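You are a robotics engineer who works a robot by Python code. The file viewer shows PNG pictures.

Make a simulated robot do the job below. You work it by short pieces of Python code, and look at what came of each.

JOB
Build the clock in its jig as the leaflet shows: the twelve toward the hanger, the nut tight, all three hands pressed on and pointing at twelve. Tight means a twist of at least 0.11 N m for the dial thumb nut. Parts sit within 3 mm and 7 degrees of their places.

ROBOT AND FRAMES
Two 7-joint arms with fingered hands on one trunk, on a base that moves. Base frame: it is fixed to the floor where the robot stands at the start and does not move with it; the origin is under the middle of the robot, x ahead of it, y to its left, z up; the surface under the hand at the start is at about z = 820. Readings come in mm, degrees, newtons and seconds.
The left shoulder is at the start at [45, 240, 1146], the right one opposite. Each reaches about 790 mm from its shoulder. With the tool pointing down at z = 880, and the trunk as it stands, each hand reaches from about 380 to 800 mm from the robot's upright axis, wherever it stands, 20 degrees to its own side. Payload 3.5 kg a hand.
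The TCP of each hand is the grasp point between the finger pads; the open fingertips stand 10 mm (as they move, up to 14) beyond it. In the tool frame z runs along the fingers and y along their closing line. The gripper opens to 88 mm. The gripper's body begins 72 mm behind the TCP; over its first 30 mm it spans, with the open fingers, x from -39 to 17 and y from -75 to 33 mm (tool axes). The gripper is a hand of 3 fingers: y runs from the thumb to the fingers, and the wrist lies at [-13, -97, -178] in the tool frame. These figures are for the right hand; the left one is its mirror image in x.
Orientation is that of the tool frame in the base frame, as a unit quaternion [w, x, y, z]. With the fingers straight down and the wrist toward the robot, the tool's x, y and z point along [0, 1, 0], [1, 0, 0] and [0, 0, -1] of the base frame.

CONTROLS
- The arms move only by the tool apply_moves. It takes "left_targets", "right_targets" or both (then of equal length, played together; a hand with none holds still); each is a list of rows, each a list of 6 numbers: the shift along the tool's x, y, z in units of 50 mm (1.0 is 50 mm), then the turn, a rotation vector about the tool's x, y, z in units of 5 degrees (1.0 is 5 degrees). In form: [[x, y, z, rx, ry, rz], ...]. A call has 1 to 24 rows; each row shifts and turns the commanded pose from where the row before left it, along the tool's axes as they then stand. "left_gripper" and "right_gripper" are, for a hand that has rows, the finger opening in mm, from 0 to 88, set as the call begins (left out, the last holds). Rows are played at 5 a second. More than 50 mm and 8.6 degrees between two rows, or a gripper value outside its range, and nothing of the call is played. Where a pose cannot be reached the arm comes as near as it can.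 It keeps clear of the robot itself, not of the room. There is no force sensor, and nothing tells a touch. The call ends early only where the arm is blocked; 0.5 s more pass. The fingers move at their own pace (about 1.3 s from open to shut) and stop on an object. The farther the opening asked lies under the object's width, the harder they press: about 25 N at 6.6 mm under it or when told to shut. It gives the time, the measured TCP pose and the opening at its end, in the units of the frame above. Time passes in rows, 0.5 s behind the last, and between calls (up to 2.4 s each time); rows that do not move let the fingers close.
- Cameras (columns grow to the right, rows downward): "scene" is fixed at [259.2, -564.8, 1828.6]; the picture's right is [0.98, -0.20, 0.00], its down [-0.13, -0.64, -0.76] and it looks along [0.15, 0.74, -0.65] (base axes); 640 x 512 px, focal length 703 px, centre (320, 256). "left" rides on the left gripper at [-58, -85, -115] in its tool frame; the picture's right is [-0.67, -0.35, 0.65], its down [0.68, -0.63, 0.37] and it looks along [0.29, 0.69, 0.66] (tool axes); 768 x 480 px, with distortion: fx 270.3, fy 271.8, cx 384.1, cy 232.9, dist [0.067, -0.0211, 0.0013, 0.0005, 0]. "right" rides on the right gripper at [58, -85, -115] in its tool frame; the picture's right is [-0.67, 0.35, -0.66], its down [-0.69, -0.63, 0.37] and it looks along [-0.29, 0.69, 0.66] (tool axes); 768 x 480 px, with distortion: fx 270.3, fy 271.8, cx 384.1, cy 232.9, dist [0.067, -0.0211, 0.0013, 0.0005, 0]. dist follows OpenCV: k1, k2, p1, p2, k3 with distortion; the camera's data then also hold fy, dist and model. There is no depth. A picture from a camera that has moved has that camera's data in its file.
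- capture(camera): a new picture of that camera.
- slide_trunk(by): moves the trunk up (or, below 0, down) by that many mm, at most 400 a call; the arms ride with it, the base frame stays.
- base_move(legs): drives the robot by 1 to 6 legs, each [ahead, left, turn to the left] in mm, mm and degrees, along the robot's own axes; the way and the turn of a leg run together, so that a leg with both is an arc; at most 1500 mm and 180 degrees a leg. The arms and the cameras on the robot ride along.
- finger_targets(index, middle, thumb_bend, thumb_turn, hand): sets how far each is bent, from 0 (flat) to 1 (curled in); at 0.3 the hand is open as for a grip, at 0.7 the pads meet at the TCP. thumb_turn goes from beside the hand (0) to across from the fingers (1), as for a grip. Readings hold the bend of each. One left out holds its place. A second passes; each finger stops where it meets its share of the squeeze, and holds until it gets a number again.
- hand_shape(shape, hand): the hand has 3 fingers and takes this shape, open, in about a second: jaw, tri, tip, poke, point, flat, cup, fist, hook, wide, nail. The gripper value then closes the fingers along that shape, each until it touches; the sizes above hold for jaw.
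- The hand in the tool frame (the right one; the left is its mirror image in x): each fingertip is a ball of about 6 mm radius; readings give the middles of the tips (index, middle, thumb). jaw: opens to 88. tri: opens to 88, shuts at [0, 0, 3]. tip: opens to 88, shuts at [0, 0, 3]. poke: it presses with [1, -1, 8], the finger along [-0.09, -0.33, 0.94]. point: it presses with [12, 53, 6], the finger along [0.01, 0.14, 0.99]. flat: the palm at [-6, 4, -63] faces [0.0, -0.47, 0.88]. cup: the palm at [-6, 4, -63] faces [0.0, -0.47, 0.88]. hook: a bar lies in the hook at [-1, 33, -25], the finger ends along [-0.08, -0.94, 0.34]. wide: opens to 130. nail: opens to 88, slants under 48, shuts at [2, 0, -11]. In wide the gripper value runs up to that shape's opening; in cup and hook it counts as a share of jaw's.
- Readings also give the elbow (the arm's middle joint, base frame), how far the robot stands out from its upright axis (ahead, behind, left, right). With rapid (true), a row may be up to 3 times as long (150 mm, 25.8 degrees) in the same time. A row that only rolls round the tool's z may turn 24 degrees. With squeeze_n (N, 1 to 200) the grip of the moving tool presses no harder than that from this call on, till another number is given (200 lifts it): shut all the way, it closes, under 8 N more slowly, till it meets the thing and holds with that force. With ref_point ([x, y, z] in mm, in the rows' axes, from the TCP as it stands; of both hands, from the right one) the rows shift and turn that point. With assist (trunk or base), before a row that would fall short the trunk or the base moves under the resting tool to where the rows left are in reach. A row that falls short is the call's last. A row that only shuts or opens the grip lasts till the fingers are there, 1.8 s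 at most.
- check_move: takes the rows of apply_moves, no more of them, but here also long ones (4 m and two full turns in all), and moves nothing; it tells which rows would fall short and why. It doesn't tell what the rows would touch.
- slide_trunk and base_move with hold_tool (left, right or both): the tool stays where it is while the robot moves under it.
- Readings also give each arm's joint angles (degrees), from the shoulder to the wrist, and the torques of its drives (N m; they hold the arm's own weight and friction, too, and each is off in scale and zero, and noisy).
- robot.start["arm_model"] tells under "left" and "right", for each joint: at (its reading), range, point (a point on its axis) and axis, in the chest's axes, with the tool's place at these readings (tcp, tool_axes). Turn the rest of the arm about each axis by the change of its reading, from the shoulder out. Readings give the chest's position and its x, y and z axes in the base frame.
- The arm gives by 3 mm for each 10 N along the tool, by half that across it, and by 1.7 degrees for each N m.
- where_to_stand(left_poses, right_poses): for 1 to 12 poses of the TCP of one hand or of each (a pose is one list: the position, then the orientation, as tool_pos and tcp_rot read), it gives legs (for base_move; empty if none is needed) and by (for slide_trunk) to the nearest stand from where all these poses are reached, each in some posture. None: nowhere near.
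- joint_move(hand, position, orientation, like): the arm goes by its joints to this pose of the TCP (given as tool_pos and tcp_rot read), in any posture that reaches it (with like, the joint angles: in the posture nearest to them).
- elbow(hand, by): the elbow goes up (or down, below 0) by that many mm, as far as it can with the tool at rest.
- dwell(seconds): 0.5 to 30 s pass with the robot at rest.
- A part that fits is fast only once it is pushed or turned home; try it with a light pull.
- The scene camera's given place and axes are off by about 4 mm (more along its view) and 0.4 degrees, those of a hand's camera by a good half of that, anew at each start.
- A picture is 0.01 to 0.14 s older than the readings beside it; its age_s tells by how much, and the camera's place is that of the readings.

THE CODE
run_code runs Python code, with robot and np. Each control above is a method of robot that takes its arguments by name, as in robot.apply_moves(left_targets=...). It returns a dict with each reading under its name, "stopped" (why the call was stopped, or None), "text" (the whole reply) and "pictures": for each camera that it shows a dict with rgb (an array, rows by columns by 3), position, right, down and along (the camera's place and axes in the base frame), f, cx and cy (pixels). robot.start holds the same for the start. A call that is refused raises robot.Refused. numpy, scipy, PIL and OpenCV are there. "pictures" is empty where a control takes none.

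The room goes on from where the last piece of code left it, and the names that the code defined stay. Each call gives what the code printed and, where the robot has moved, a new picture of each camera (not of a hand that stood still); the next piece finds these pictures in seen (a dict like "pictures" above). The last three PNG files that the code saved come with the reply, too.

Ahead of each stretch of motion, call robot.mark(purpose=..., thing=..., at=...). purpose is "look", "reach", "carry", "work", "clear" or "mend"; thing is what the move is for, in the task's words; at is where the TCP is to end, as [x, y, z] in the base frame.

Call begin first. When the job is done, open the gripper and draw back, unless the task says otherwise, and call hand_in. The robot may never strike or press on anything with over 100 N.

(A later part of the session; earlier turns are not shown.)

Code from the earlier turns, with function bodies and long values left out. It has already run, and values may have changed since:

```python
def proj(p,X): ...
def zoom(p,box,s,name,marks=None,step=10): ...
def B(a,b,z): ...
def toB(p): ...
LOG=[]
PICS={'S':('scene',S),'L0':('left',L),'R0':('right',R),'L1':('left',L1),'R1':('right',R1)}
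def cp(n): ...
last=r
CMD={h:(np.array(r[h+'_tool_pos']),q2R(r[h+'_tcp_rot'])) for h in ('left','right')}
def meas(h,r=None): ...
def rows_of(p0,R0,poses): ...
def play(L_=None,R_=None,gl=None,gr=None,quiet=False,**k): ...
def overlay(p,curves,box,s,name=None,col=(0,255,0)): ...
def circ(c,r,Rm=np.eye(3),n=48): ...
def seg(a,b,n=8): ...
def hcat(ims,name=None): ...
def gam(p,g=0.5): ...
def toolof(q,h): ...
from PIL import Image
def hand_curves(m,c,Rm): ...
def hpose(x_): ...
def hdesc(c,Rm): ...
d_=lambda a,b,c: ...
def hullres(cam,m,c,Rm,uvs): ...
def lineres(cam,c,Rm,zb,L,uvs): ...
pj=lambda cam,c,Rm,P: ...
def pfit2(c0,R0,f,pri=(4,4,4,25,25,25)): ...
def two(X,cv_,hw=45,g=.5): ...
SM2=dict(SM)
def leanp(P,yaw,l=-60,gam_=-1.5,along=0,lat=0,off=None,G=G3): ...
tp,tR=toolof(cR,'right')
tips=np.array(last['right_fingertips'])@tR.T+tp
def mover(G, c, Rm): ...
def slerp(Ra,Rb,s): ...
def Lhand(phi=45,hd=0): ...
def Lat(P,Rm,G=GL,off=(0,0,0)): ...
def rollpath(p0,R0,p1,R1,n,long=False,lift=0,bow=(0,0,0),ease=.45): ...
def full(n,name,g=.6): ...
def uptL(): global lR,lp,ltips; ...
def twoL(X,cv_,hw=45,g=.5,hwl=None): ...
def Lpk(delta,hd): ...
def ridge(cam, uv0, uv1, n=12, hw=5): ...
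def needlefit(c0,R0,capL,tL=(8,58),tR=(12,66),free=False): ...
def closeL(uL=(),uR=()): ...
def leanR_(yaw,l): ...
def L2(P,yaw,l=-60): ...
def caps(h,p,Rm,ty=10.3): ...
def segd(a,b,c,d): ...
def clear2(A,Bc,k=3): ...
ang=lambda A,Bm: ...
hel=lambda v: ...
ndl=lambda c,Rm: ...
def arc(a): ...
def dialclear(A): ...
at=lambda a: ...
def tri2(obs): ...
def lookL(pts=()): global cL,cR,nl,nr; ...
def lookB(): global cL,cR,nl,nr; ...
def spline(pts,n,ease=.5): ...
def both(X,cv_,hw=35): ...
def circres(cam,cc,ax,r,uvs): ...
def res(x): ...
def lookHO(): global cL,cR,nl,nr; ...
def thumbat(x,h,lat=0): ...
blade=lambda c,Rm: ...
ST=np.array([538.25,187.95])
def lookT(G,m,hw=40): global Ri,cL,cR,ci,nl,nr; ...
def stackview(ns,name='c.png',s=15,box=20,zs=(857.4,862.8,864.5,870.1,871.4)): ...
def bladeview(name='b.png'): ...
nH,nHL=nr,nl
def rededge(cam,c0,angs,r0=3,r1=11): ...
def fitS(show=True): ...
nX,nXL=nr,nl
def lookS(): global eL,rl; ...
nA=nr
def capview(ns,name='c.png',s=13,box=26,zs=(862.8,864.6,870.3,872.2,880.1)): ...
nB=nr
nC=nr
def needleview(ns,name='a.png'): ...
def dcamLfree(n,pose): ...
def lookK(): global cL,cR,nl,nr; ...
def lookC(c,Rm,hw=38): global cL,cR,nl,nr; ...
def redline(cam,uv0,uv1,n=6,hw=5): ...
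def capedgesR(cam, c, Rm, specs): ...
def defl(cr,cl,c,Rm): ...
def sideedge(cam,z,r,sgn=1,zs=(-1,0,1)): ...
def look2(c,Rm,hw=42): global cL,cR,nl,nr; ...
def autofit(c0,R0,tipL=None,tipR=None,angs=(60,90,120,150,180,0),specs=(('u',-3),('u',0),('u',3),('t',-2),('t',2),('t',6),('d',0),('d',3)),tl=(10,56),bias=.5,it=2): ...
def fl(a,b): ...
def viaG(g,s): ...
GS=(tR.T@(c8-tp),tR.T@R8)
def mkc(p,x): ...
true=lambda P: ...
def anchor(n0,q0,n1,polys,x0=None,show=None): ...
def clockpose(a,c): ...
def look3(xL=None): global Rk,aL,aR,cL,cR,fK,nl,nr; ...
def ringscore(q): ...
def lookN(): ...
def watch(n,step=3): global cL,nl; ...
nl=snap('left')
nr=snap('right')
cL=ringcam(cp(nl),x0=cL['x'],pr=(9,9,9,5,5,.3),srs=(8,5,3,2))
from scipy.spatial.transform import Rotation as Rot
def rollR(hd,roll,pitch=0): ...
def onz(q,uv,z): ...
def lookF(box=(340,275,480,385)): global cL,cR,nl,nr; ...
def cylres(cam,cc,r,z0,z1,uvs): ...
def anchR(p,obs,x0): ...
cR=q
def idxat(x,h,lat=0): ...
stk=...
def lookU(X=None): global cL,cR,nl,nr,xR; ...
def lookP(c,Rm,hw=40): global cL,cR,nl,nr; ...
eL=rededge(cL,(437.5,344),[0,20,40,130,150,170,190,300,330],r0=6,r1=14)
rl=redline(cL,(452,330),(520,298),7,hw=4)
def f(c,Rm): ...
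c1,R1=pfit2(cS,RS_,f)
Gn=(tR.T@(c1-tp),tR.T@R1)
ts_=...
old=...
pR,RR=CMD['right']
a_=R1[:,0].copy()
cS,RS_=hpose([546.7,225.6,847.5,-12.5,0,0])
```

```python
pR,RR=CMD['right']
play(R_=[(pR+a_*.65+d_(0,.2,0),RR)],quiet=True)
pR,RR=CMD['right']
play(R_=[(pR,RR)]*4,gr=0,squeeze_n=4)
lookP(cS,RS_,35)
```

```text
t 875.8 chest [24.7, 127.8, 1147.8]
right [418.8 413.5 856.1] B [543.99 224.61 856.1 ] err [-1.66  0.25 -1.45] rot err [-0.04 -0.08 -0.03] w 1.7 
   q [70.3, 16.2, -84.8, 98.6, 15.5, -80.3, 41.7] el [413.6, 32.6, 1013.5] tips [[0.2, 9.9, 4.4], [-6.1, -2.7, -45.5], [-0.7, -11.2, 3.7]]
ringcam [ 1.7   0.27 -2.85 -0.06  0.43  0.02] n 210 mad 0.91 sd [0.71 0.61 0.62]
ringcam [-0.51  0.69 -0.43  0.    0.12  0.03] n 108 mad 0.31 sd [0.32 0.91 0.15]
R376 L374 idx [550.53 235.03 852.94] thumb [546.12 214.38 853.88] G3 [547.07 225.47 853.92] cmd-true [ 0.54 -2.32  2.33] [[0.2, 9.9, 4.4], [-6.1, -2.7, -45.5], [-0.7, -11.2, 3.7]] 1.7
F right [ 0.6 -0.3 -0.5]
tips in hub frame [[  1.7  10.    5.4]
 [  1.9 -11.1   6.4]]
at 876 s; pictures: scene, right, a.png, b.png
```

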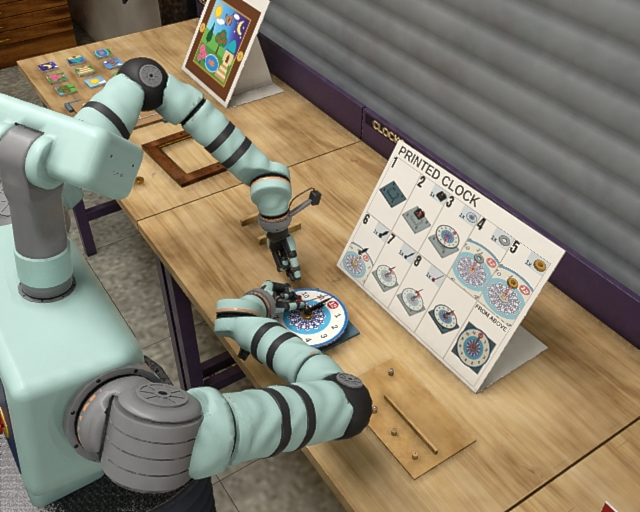

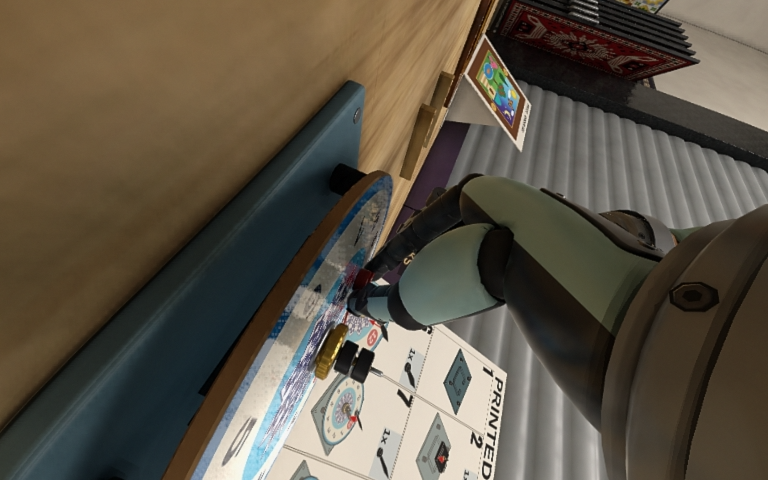

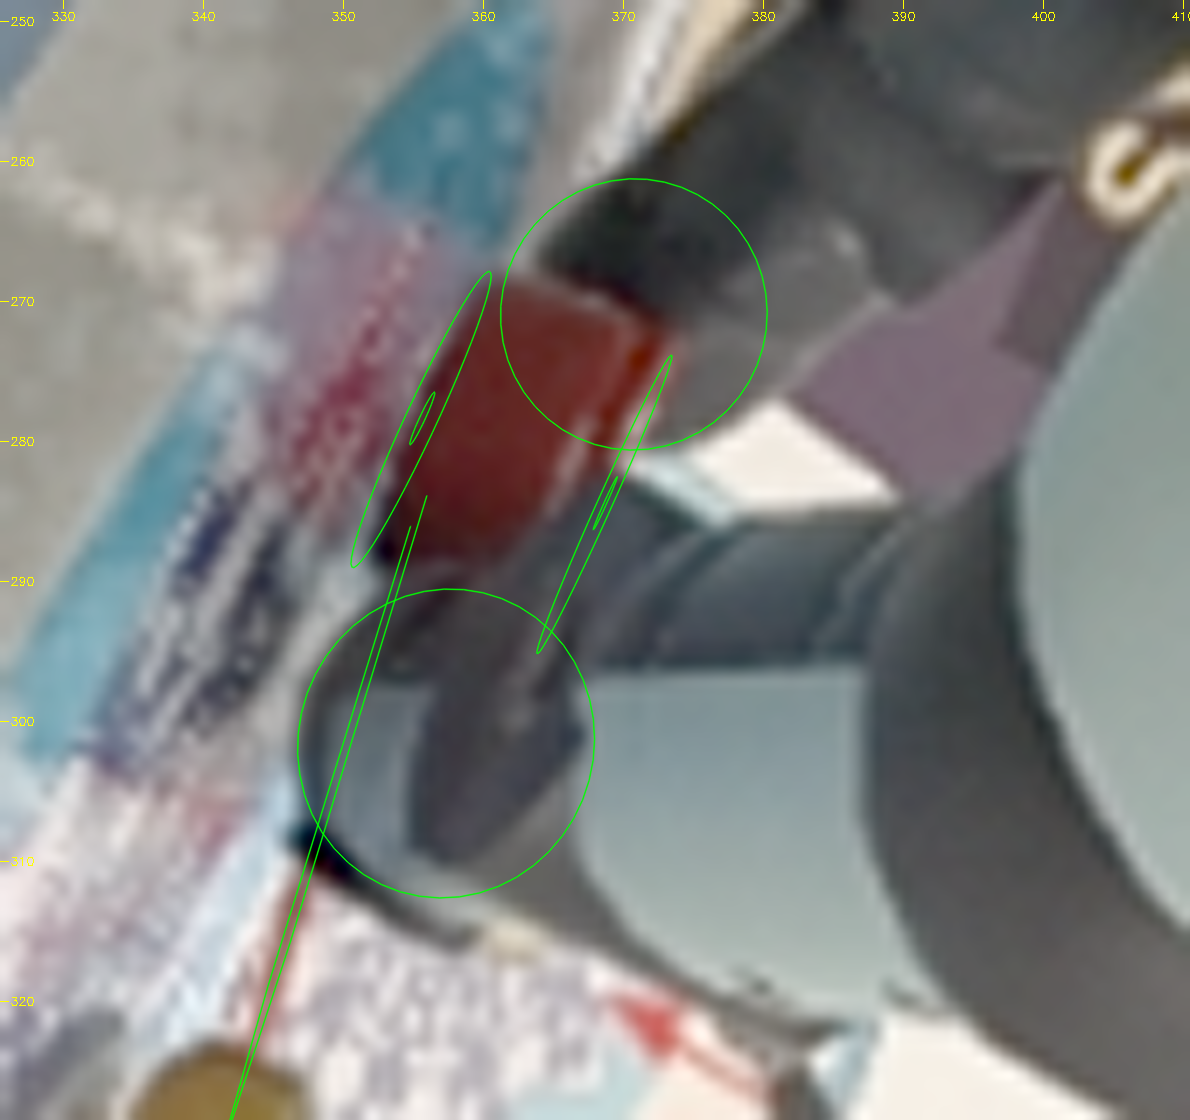

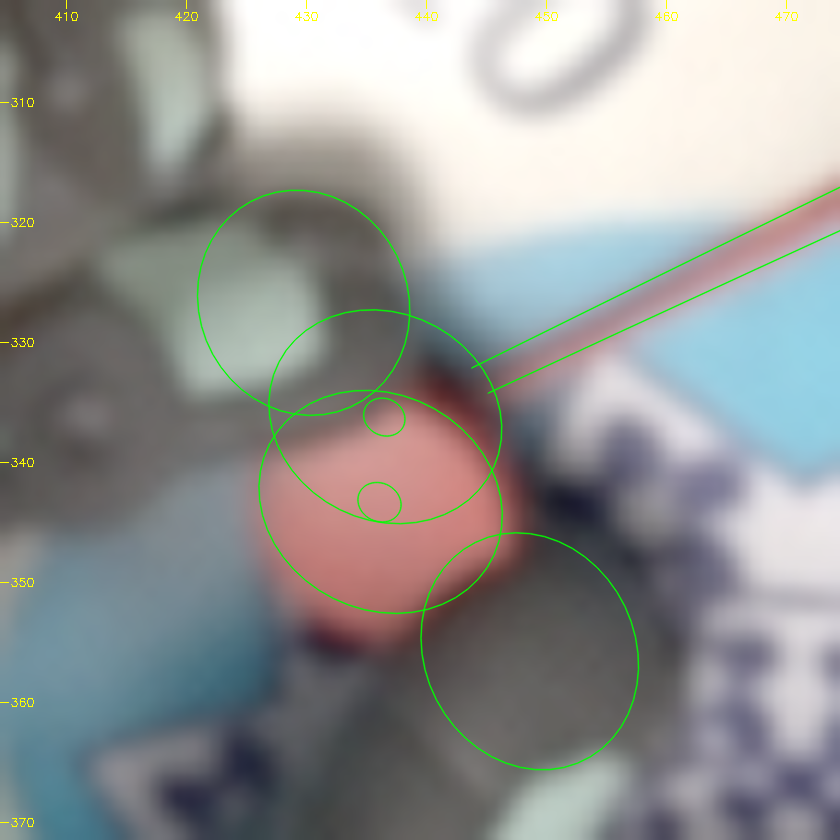

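```python
for r in LOG:
    p,Rm=meas('right',r);b=toB(p)
    if r['right_shape']=='tip' and 470<r['t']<680 and r['right_gripper_width']<13 and b[2]<895 and b[0]>525:print(r['t'],b.round(1),r['right_gripper_width'],r['right_fingertips'][0],r['right_fingertips'][2],r['right_bend'])
print(last['right_bend'],LOG[-4]['right_bend'])
print(nH,nX,nA,nB,nC)
k=int(nH[1:])
Image.fromarray(hcat([zoom(gam(cp(n),.45),(335,250,400,325),7,None) for n in ('R%d'%(k+1),'R%d'%(k+2),nr)])).save('a.png')
Image.fromarray(hcat([zoom(gam(cp(n),.45),(335,250,400,325),7,None) for n in ('R%d'%(k+4),nA,nB)])).save('b.png')
```

```text
493.8 [538.9 188.8 873.3] 3.4 [1.5, 10.5, 4.2] [-0.2, -10.2, 3.6] [0.64, 0.98, 0.68, 1.0]
495.2 [539.6 187.6 892. ] 3.8 [1.5, 10.5, 4.2] [0.2, -9.9, 3.7] [0.64, 0.98, 0.68, 1.0]
522.4 [539.9 189.4 858.6] 12.6 [2.4, 8.1, 2.1] [-4.2, -5.6, -0.3] [0.7, 0.96, 0.66, 1.0]
575.1 [534.7 184.8 887.9] 5.6 [1.3, 9.1, 4.0] [-1.1, -11.4, 2.3] [0.66, 0.97, 0.66, 1.0]
576.6 [534.2 186.1 872.9] 5.6 [1.3, 9.1, 4.0] [-0.2, -12.2, 2.9] [0.66, 0.97, 0.66, 1.0]
577.7 [535.  186.1 867.4] 5.6 [1.3, 9.1, 4.0] [-1.1, -11.9, 2.8] [0.66, 0.97, 0.66, 1.0]
579.0 [534.9 185.6 864.8] 5.6 [1.3, 9.1, 4.0] [-1.1, -11.9, 2.8] [0.66, 0.97, 0.67, 1.0]
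580.1 [535.1 185.8 862.9] 5.1 [1.3, 9.1, 4.0] [-2.2, -11.0, 1.4] [0.66, 1.0, 0.67, 1.0]
581.2 [534.6 186.7 865.4] 3.7 [1.3, 9.1, 4.0] [-0.2, -11.8, 1.9] [0.66, 0.99, 0.68, 1.0]
583.9 [536.3 185.9 864.9] 6.8 [1.0, 9.5, 3.3] [-0.7, -11.0, 3.5] [0.66, 0.96, 0.67, 1.0]
584.8 [534.6 184.3 863.5] 4.9 [-0.2, 9.2, 4.0] [-1.7, -10.4, 3.4] [0.65, 0.99, 0.67, 1.0]
585.9 [534.5 185.4 868.9] 4.1 [1.0, 9.4, 4.4] [1.4, -11.1, 3.3] [0.66, 0.99, 0.68, 1.0]
586.8 [534.5 185.6 868.6] 5.9 [0.9, 8.4, 3.5] [1.4, -11.1, 3.3] [0.67, 0.97, 0.68, 1.0]
645.7 [536.9 184.5 891.8] 4.5 [1.3, 7.0, 3.1] [-0.4, -10.4, 3.1] [0.68, 0.97, 0.67, 1.0]
646.7 [540.9 188.  887.5] 4.5 [1.3, 7.0, 3.1] [-0.4, -10.4, 3.1] [0.68, 0.97, 0.67, 1.0]
647.8 [539.9 186.8 880.1] 4.5 [1.3, 7.0, 3.1] [-0.4, -10.4, 3.1] [0.68, 0.97, 0.67, 1.0]
649.1 [540.5 187.8 875.3] 4.4 [1.3, 7.0, 3.1] [-1.1, -10.1, 3.0] [0.68, 0.97, 0.68, 1.0]
650.5 [541.  188.4 870.7] 4.4 [1.3, 7.0, 3.1] [-1.1, -10.1, 3.0] [0.68, 0.97, 0.68, 1.0]
651.6 [541.8 187.7 868.8] 4.8 [1.6, 6.1, 2.5] [-1.7, -8.7, 2.0] [0.7, 1.0, 0.67, 1.0]
657.8 [541.8 245.9 855.9] 6.8 [0.9, 7.7, 4.0] [0.1, -13.2, 2.4] [0.67, 0.98, 0.64, 1.0]
659.2 [541.2 245.6 869.5] 6.7 [0.9, 7.7, 4.0] [-0.1, -13.4, 3.5] [0.67, 0.98, 0.65, 1.0]
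661.9 [536.4 189.  892.2] 8.0 [0.9, 7.7, 4.0] [0.9, -12.6, 2.7] [0.67, 0.98, 0.64, 1.0]
662.8 [539.5 188.9 888.5] 7.8 [0.9, 7.7, 4.0] [0.9, -12.6, 2.7] [0.67, 0.98, 0.64, 1.0]
663.8 [538.3 188.1 885.3] 7.0 [1.1, 7.4, 4.4] [0.4, -12.6, 2.5] [0.68, 0.98, 0.64, 1.0]
665.1 [540.  187.5 882.9] 5.8 [1.0, 6.3, 3.1] [1.0, -11.0, 2.0] [0.68, 0.97, 0.65, 1.0]
666.0 [541.7 187.8 882.6] 5.8 [1.0, 6.3, 3.1] [1.0, -11.0, 2.0] [0.69, 0.97, 0.65, 1.0]
666.7 [540.5 188.6 886.2] 5.8 [1.0, 6.3, 3.1] [1.0, -11.0, 2.0] [0.69, 0.97, 0.65, 1.0]
668.3 [541.5 187.9 884.2] 5.8 [1.0, 6.3, 3.1] [1.0, -11.0, 2.0] [0.69, 0.97, 0.65, 1.0]
669.3 [542.  189.5 881.4] 5.8 [1.0, 6.3, 3.1] [1.0, -11.0, 2.0] [0.69, 0.97, 0.65, 1.0]
670.5 [542.5 188.8 880.5] 5.8 [1.4, 6.3, 3.3] [1.0, -11.0, 2.0] [0.69, 0.97, 0.65, 1.0]
671.5 [541.6 188.2 876.6] 5.8 [0.6, 5.8, 4.0] [1.0, -11.0, 2.0] [0.69, 0.97, 0.65, 1.0]
672.7 [543.  188.7 875.3] 4.6 [0.8, 3.8, 2.9] [0.0, -8.5, 1.8] [0.7, 1.0, 0.66, 1.0]
673.8 [542.7 190.4 878.2] 4.3 [0.8, 3.8, 2.9] [0.3, -6.9, 1.7] [0.7, 1.0, 0.66, 1.0]
675.2 [545.1 189.  875.5] 4.4 [1.8, 5.1, 3.1] [-0.6, -8.4, 2.1] [0.7, 0.96, 0.66, 1.0]
[0.65, 0.97, 0.7, 1.0] [0.66, 0.97, 0.67, 1.0]
R305 R311 R316 R317 R318
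at 876 s; pictures: a.png, b.png
```

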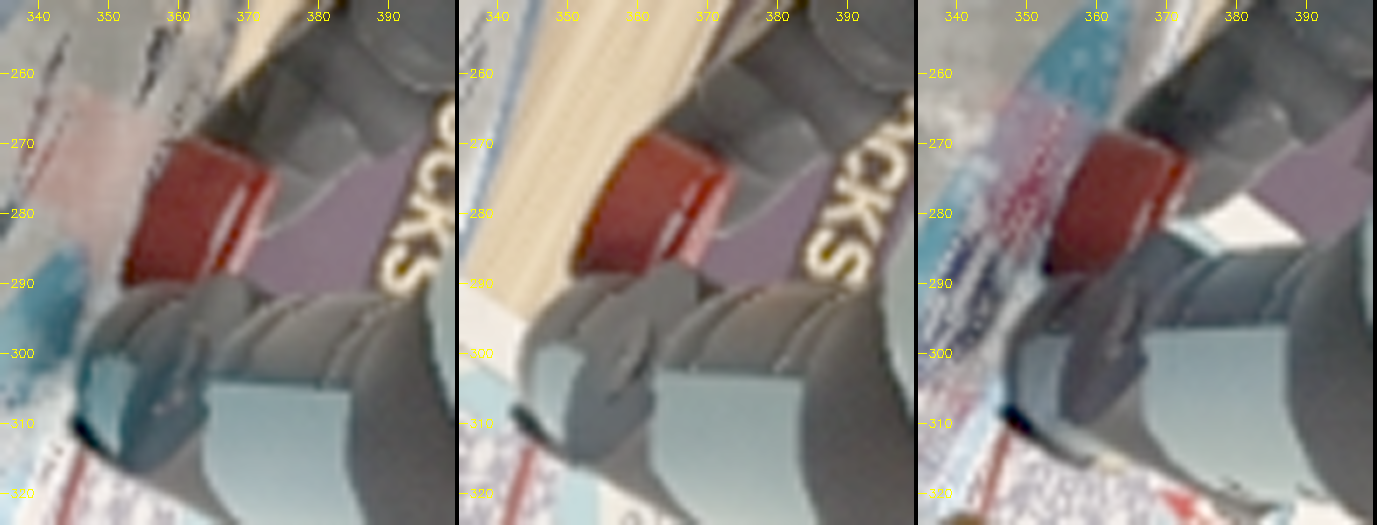

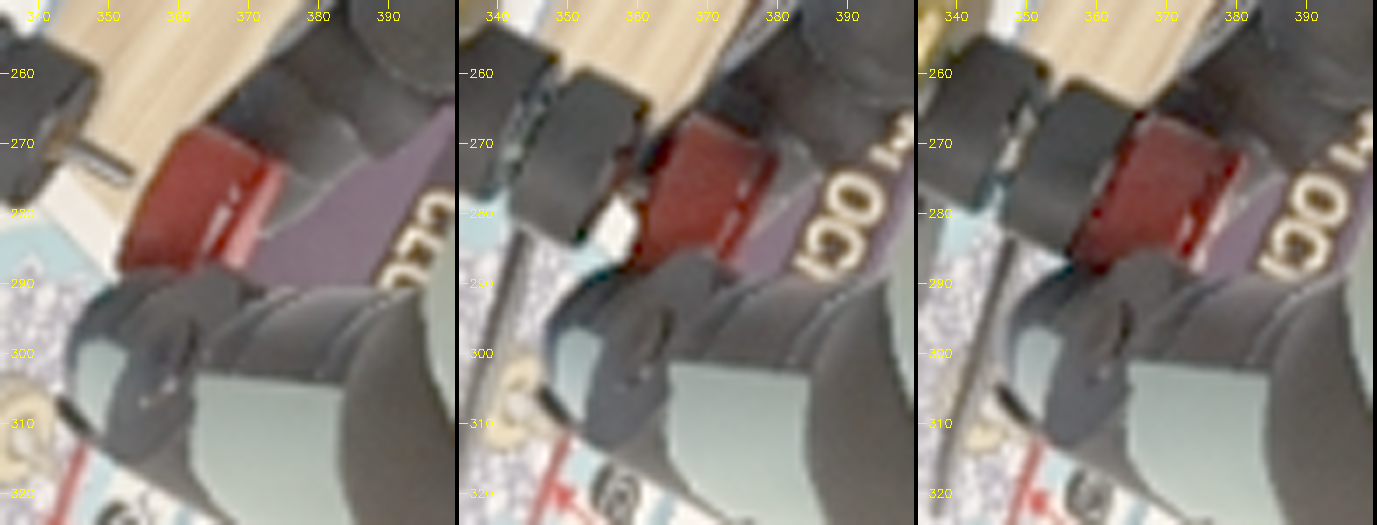

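```python
pR,RR=CMD['right'];nP0,nP0L=nr,nl
robot.mark(purpose='carry',thing='second hand',at=[float(v) for v in leanp((*ST,888),90.5)[0]])
play(R_=[(pR+[0,0,dz],RR) for dz in (1.2,3,5.5,8)])
ci=B(546.3,225.2,855.5);lookP(ci,RS_,35)
Image.fromarray(hcat([zoom(gam(cp(n),.45),(335,255,395,340),10,None) for n in (nP0,nr)])).save('c.png')
```

```text
t 876.9 chest [24.7, 127.8, 1147.8]
right [420.8 414.  864.8] B [546.03 224.32 864.8 ] err [ 0.34  0.75 -0.75] rot err [-0.04 -0.08 -0.03] w 3.1 
   q [70.8, 16.5, -83.9, 99.4, 16.7, -80.9, 41.0] el [410.7, 35.8, 1012.3] tips [[0.2, 9.9, 4.4], [-6.9, -3.1, -46.3], [0.1, -10.0, 2.3]]
ringcam [ 1.79  0.67 -3.37 -0.22  0.41  0.02] n 206 mad 0.97 sd [0.71 0.6  0.65]
ringcam [-0.49  2.33 -0.9  -0.01 -0.    0.08] n 145 mad 0.31 sd [0.16 0.93 0.1 ]
R377 L375 idx [550.74 235.3  860.87] thumb [545.01 216.15 861.86] G3 [547.29 225.74 861.87] cmd-true [ 0.32 -2.59  2.38] [[0.2, 9.9, 4.4], [-6.9, -3.1, -46.3], [0.1, -10.0, 2.3]] 3.1
F right [-0.9 -1.5 -0.4]
tips in hub frame [[ 2.1 10.8  5.4]
 [ 0.7 -9.1  6.4]]
at 877 s; pictures: scene, right, a.png, b.png, c.png
```

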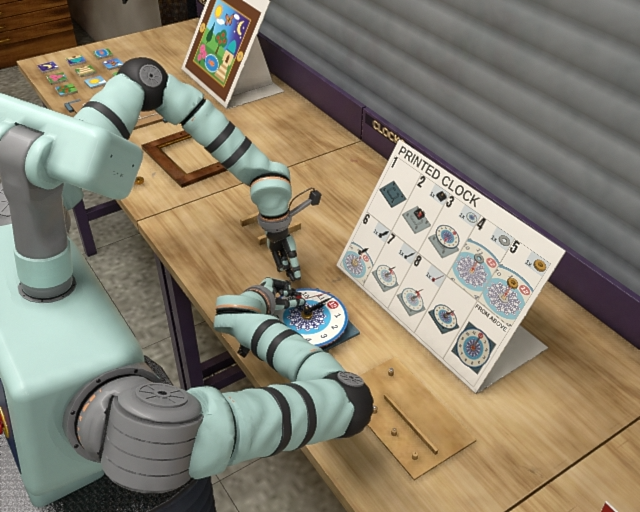

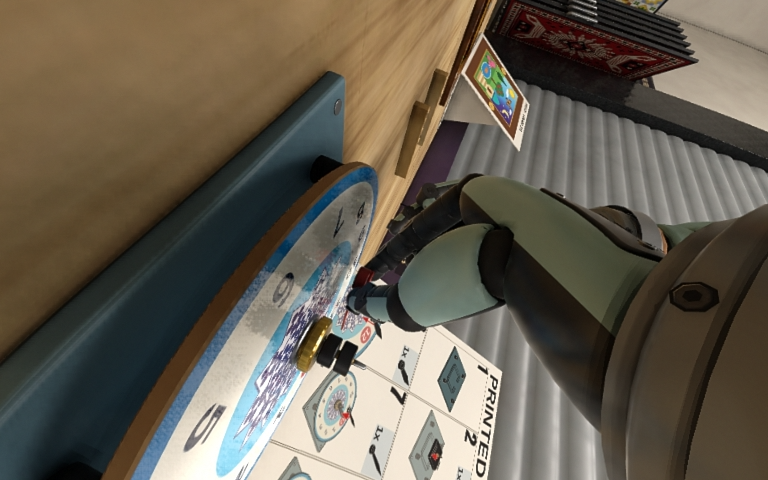

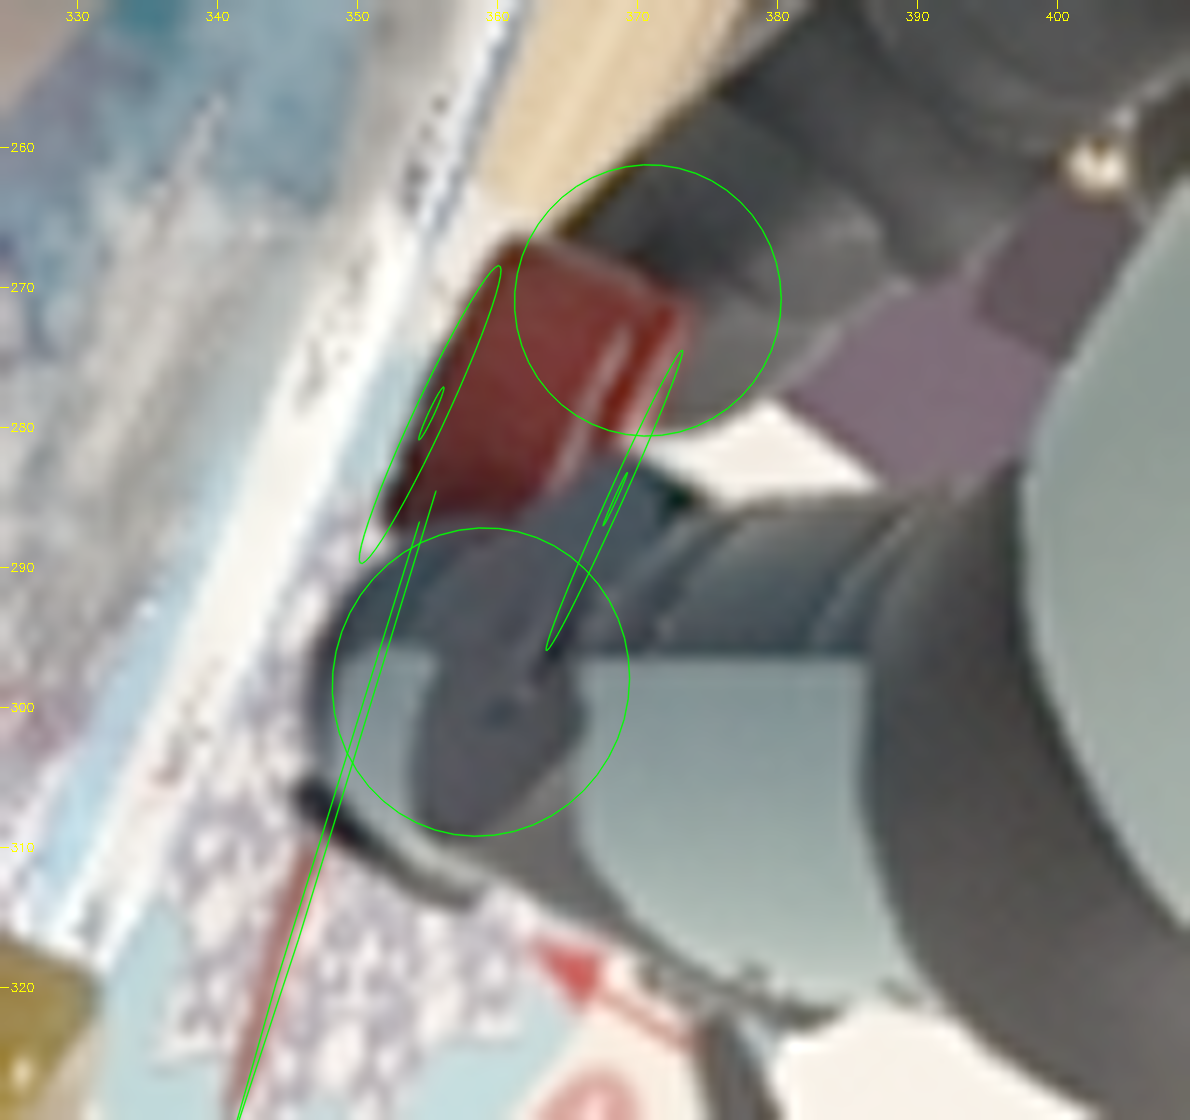

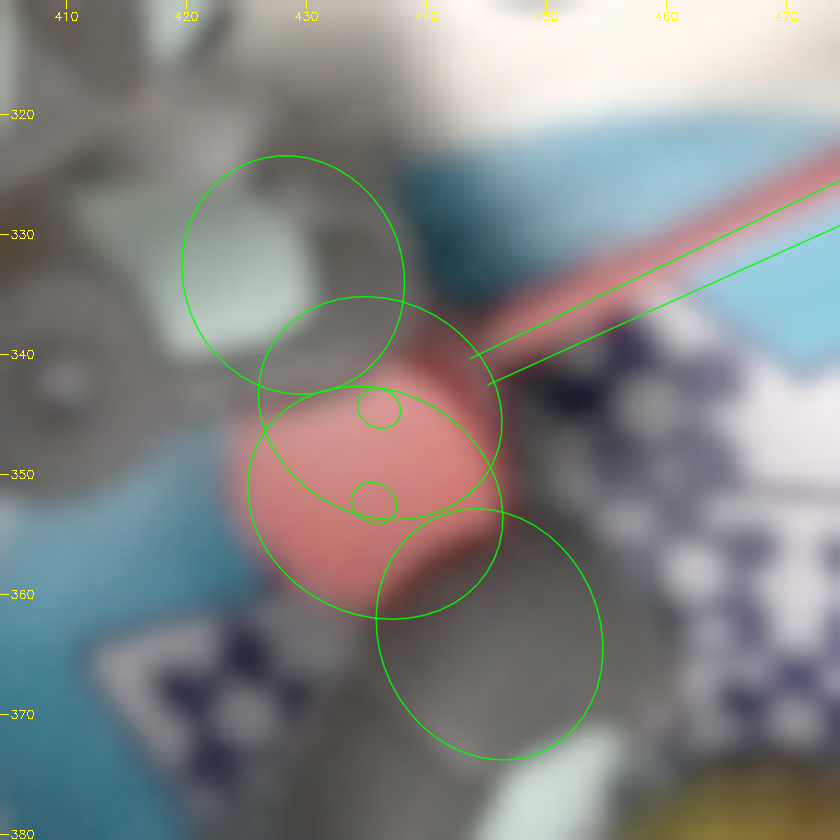

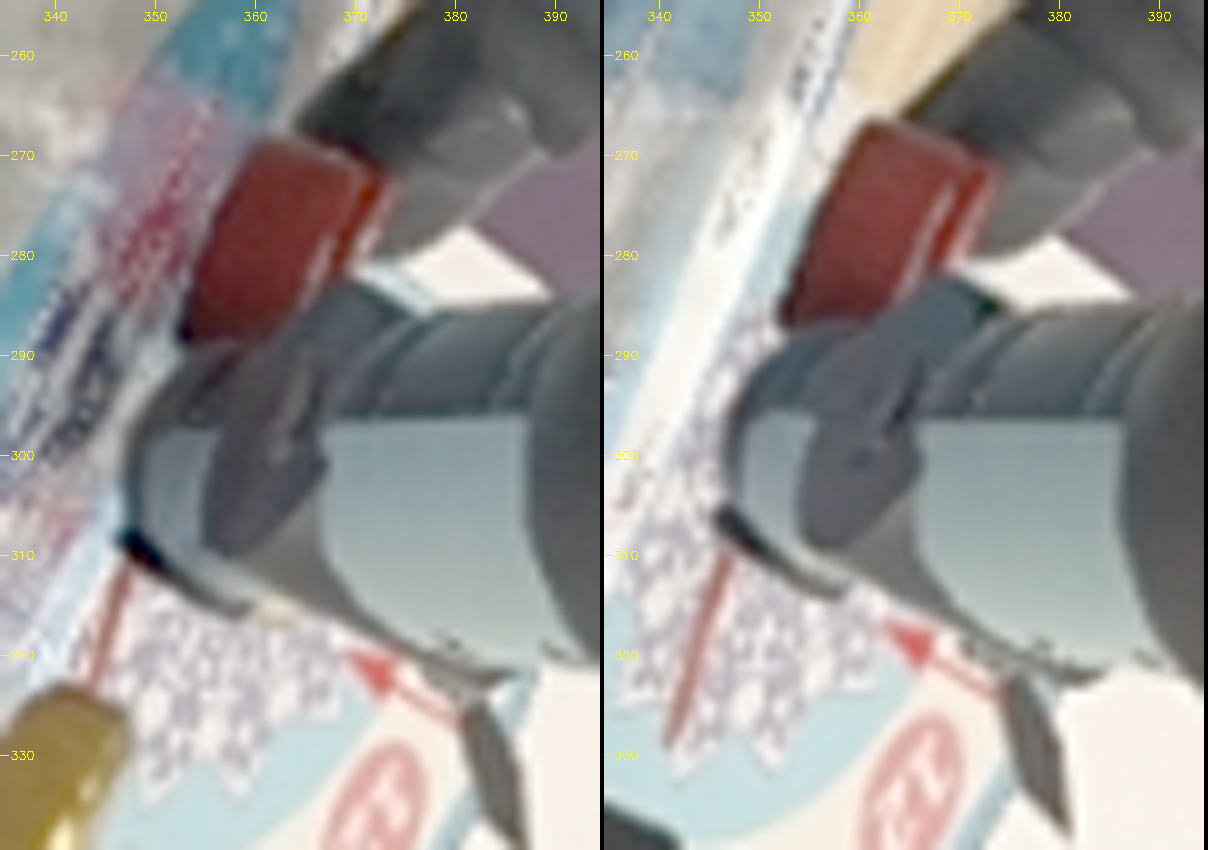

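```python
ci=B(545.9,226,855.6)
c1,R1=autofit(ci,RS_,tipR=np.array([340.8,329.6]),angs=(130,150,170,190,330,350),specs=(('u',-3),('u',0),('u',3),('t',-2),('t',2),('t',5),('b',-4),('b',0),('b',4)))
print('tips in hub frame',((tips[[0,2]]-c1)@R1).round(1))
ok=np.linalg.norm(c1-ci)<2 and np.degrees(Rot.from_matrix(R1@RS_.T).magnitude())<5
if ok:
    GS=(tR.T@(c1-tp),tR.T@R1);Rg=hpose([0,0,0,.7,0,0])[1];mv=mover(GS,c1,R1);P0=toB(c1)
    P_,e=spline([P0,P0+[-.5,-2,14],np.r_[ST[0]+3.5,212,883.5],np.r_[ST+[.6,6],884.5],np.r_[ST+[0,.3],882.5]],11)
    ps=[mv(P,slerp(R1,Rg,min(1,x*1.15))) for P,x in zip(P_,e)];mn=99
    for P,x,(p_,R_) in zip(P_,e,ps):
        Rm=slerp(R1,Rg,min(1,x*1.15));c=B(*P)
        s=clear2([('cap',c+Rm[:,2]*4,c+Rm[:,2]*5,5.5)]+ndl(c,Rm)+caps('right',p_-d_(.3,-2.4,2.4),R_,10.5),stk,1);mn=min(mn,float(s.split()[-1]));print(P.round(1),s)
    t=robot.check_move(right_targets=rows_of(*CMD['right'],ps+[mv((*ST,868),Rg)]))['text'];print(t[:30])
    if t.startswith('every') and mn>1:
        play(R_=ps);nP1=nr
        lookP(B(*ST,882.5),Rg,35);ci,Ri=tp+tR@GS[0],tR@GS[1];print(hdesc(ci,Ri))
        Image.fromarray(hcat([zoom(gam(cp(n),.45),(325,255,385,340),10,None) for n in (nP1,nr)])).save('c.png')
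```

```text
foot [546.17 226.22 855.5 ] heading -12.1 blade rise -0.7 axis [0.03 0.06 1.  ] 
  sd [0.2 0.2 0.1 2.6 0.6 0.3] res [ 0.2  0.1 -0.5 -1.9 -2.2  1.9  1.   0.3 -0.3 -1.  -0.   0.1  0.4  0.3  1.   0.8 -5.9 -0.3 -0.2  0.1 -0.3 -1.8 -0.3  0.1]
tips in hub frame [[  2.5   9.4   6. ]
 [  0.9 -10.5   5.7]]
[546.2 226.  858.8] t2-hub 8.6
[546.1 225.6 863.3] t2-hub 9.0
[545.8 224.5 868.5] t2-hub 9.8
[544.9 222.1 874. ] t2-pin 10.6
[543.5 218.2 879.1] t2-pin 9.9
[542. 213. 883.] t2-pin 9.9
[540.7 207.  885.1] tt-pin 8.8
[539.7 201.  885.6] tt-pin 7.1
[539.  195.6 884.9] tt-pin 6.6
[538.6 191.3 883.7] cap-pin 4.2
[538.2 188.2 882.5] cap-pin 2.5
every row is in reach
right fi
t 879.5 chest [23.7, 128.0, 1149.1]
right [427.5 373.8 892.6] B [537.05 184.56 892.6 ] err [-0.18 -0.57  0.09] rot err [ 0.04 -0.06 -0.1 ] w 3.5 
   q [73.1, 32.4, -86.6, 113.0, 8.3, -63.1, 38.0] el [445.5, -32.5, 1050.7] tips [[0.2, 9.9, 4.4], [-6.9, -3.1, -46.3], [0.1, -10.0, 2.3]]
ringcam [ 0.49  1.87 -2.15 -0.16 -0.06 -0.01] n 245 mad 0.98 sd [0.7  0.57 0.48]
ringcam [-0.87  1.26 -1.2  -0.05  0.06  0.07] n 237 mad 0.34 sd [0.58 0.84 0.1 ]
R378 L376 idx [541.11 197.45 889.08] thumb [539.73 177.49 888.69] G3 [539.84 187.32 889.37] cmd-true [-0.14 -2.31  1.86] [[0.2, 9.9, 4.4], [-6.9, -3.1, -46.3], [0.1, -10.0, 2.3]] 3.5
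F right [-0.9 -0.9  0.6]
tips in hub frame [[  3.    9.5   6.6]
 [  1.3 -10.5   6.2]]
foot [538.72 187.98 883.02] heading 0.6 blade rise 0.1 axis [-0. -0.  1.]
at 880 s; pictures: scene, right, a.png, b.png, c.png
```

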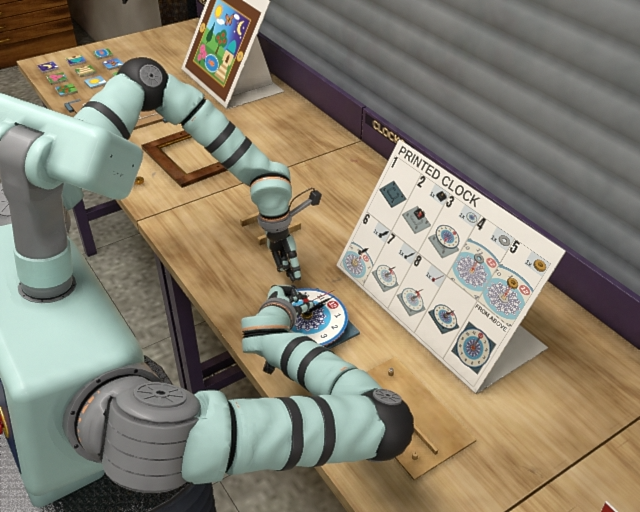

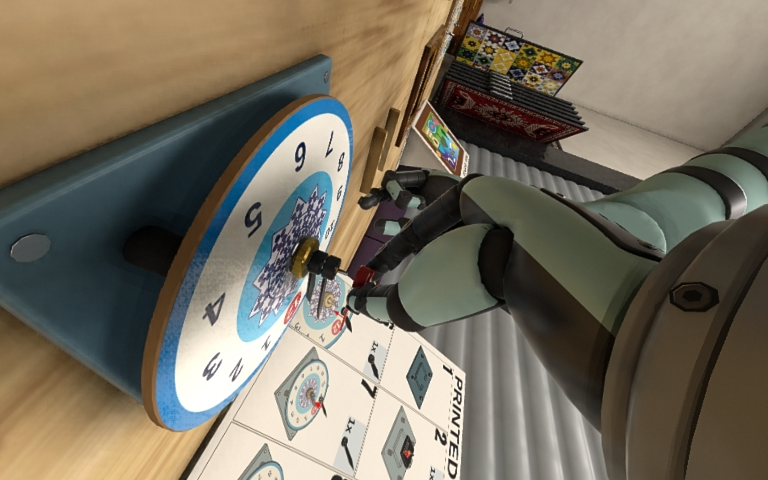

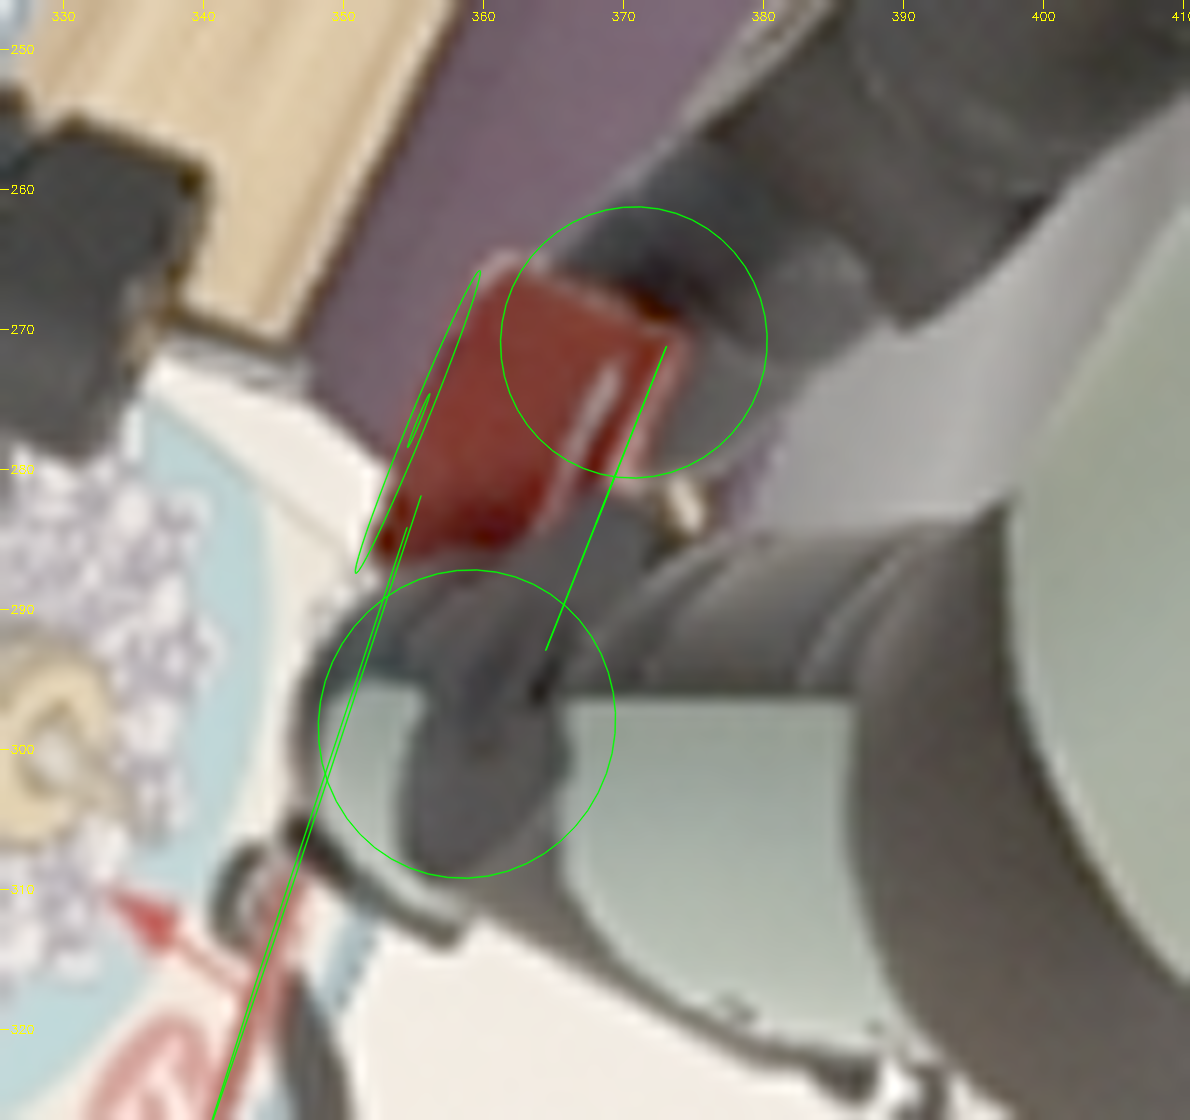

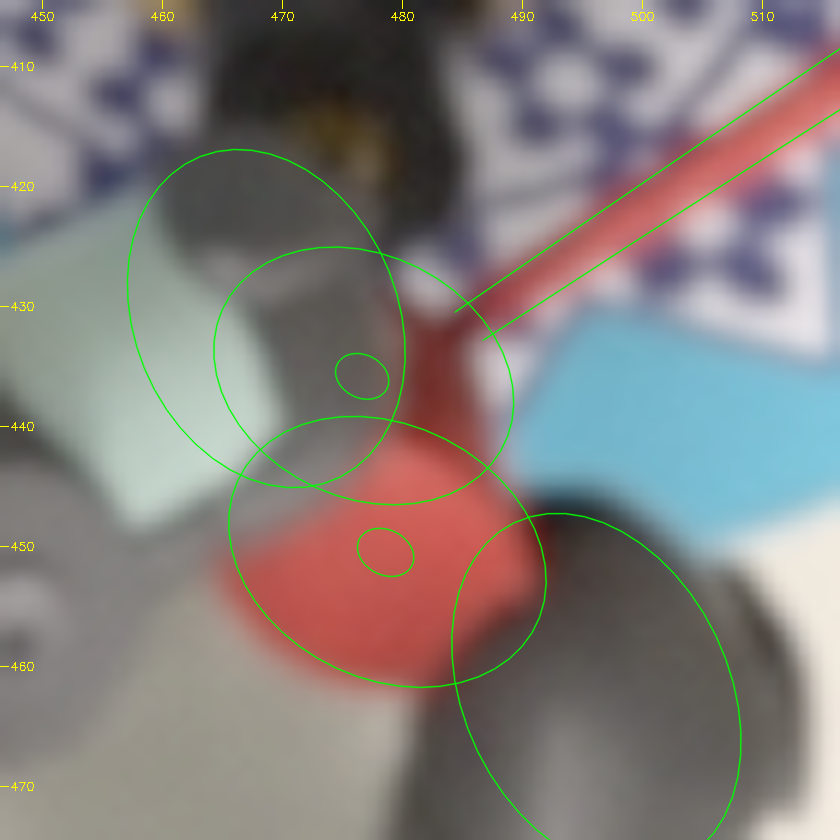

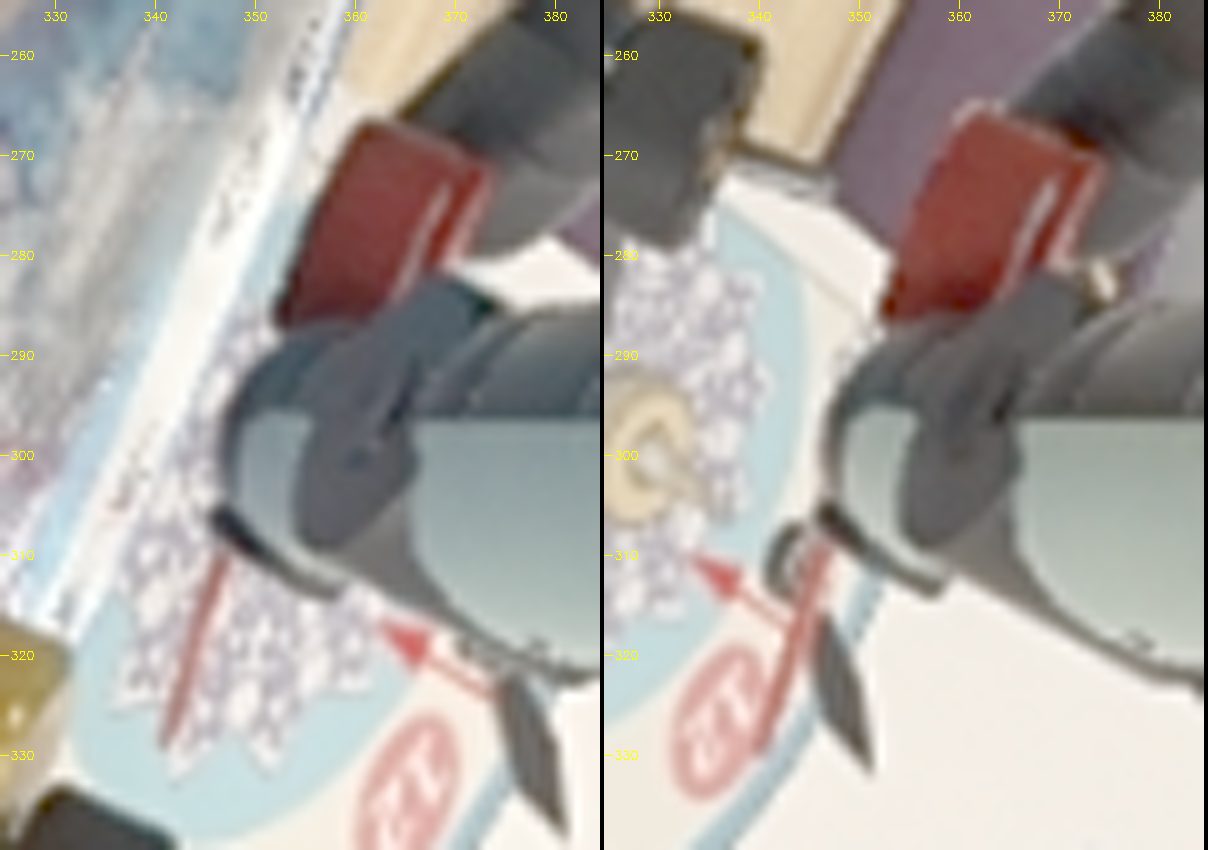

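```python
print(proj(cR,B(*ST,877.8)),proj(cR,B(*ST,871.4)),proj(cL,B(*ST,870.3)),proj(cL,B(*ST,877.8)))
Image.fromarray(overlay(gam(cR,.5),[seg(B(*ST,860),B(*ST,893)),circ(B(*ST,870.3),6.1),circ(B(*ST,864.65),6.1)],(315,250,380,295),18)).save('a.png')
Image.fromarray(zoom(gam(cR,.5),(315,250,380,295),18,None)).save('b.png')
Image.fromarray(overlay(gam(cL,.7),[circ(B(*ST,870.3),6.1),seg(B(*ST,865.4),B(*ST,865.4)+Rg[:,0]*66),seg(ci+[0,0,.94],ci+[0,0,.94]+Ri[:,0]*68.5)],(450,340,620,480),7)).save('c.png')
```

```text
[[347.43 273.32]] [[336.55 268.93]] [[474.03 416.09]] [[475.61 427.87]]
at 880 s; pictures: a.png, b.png, c.png
```

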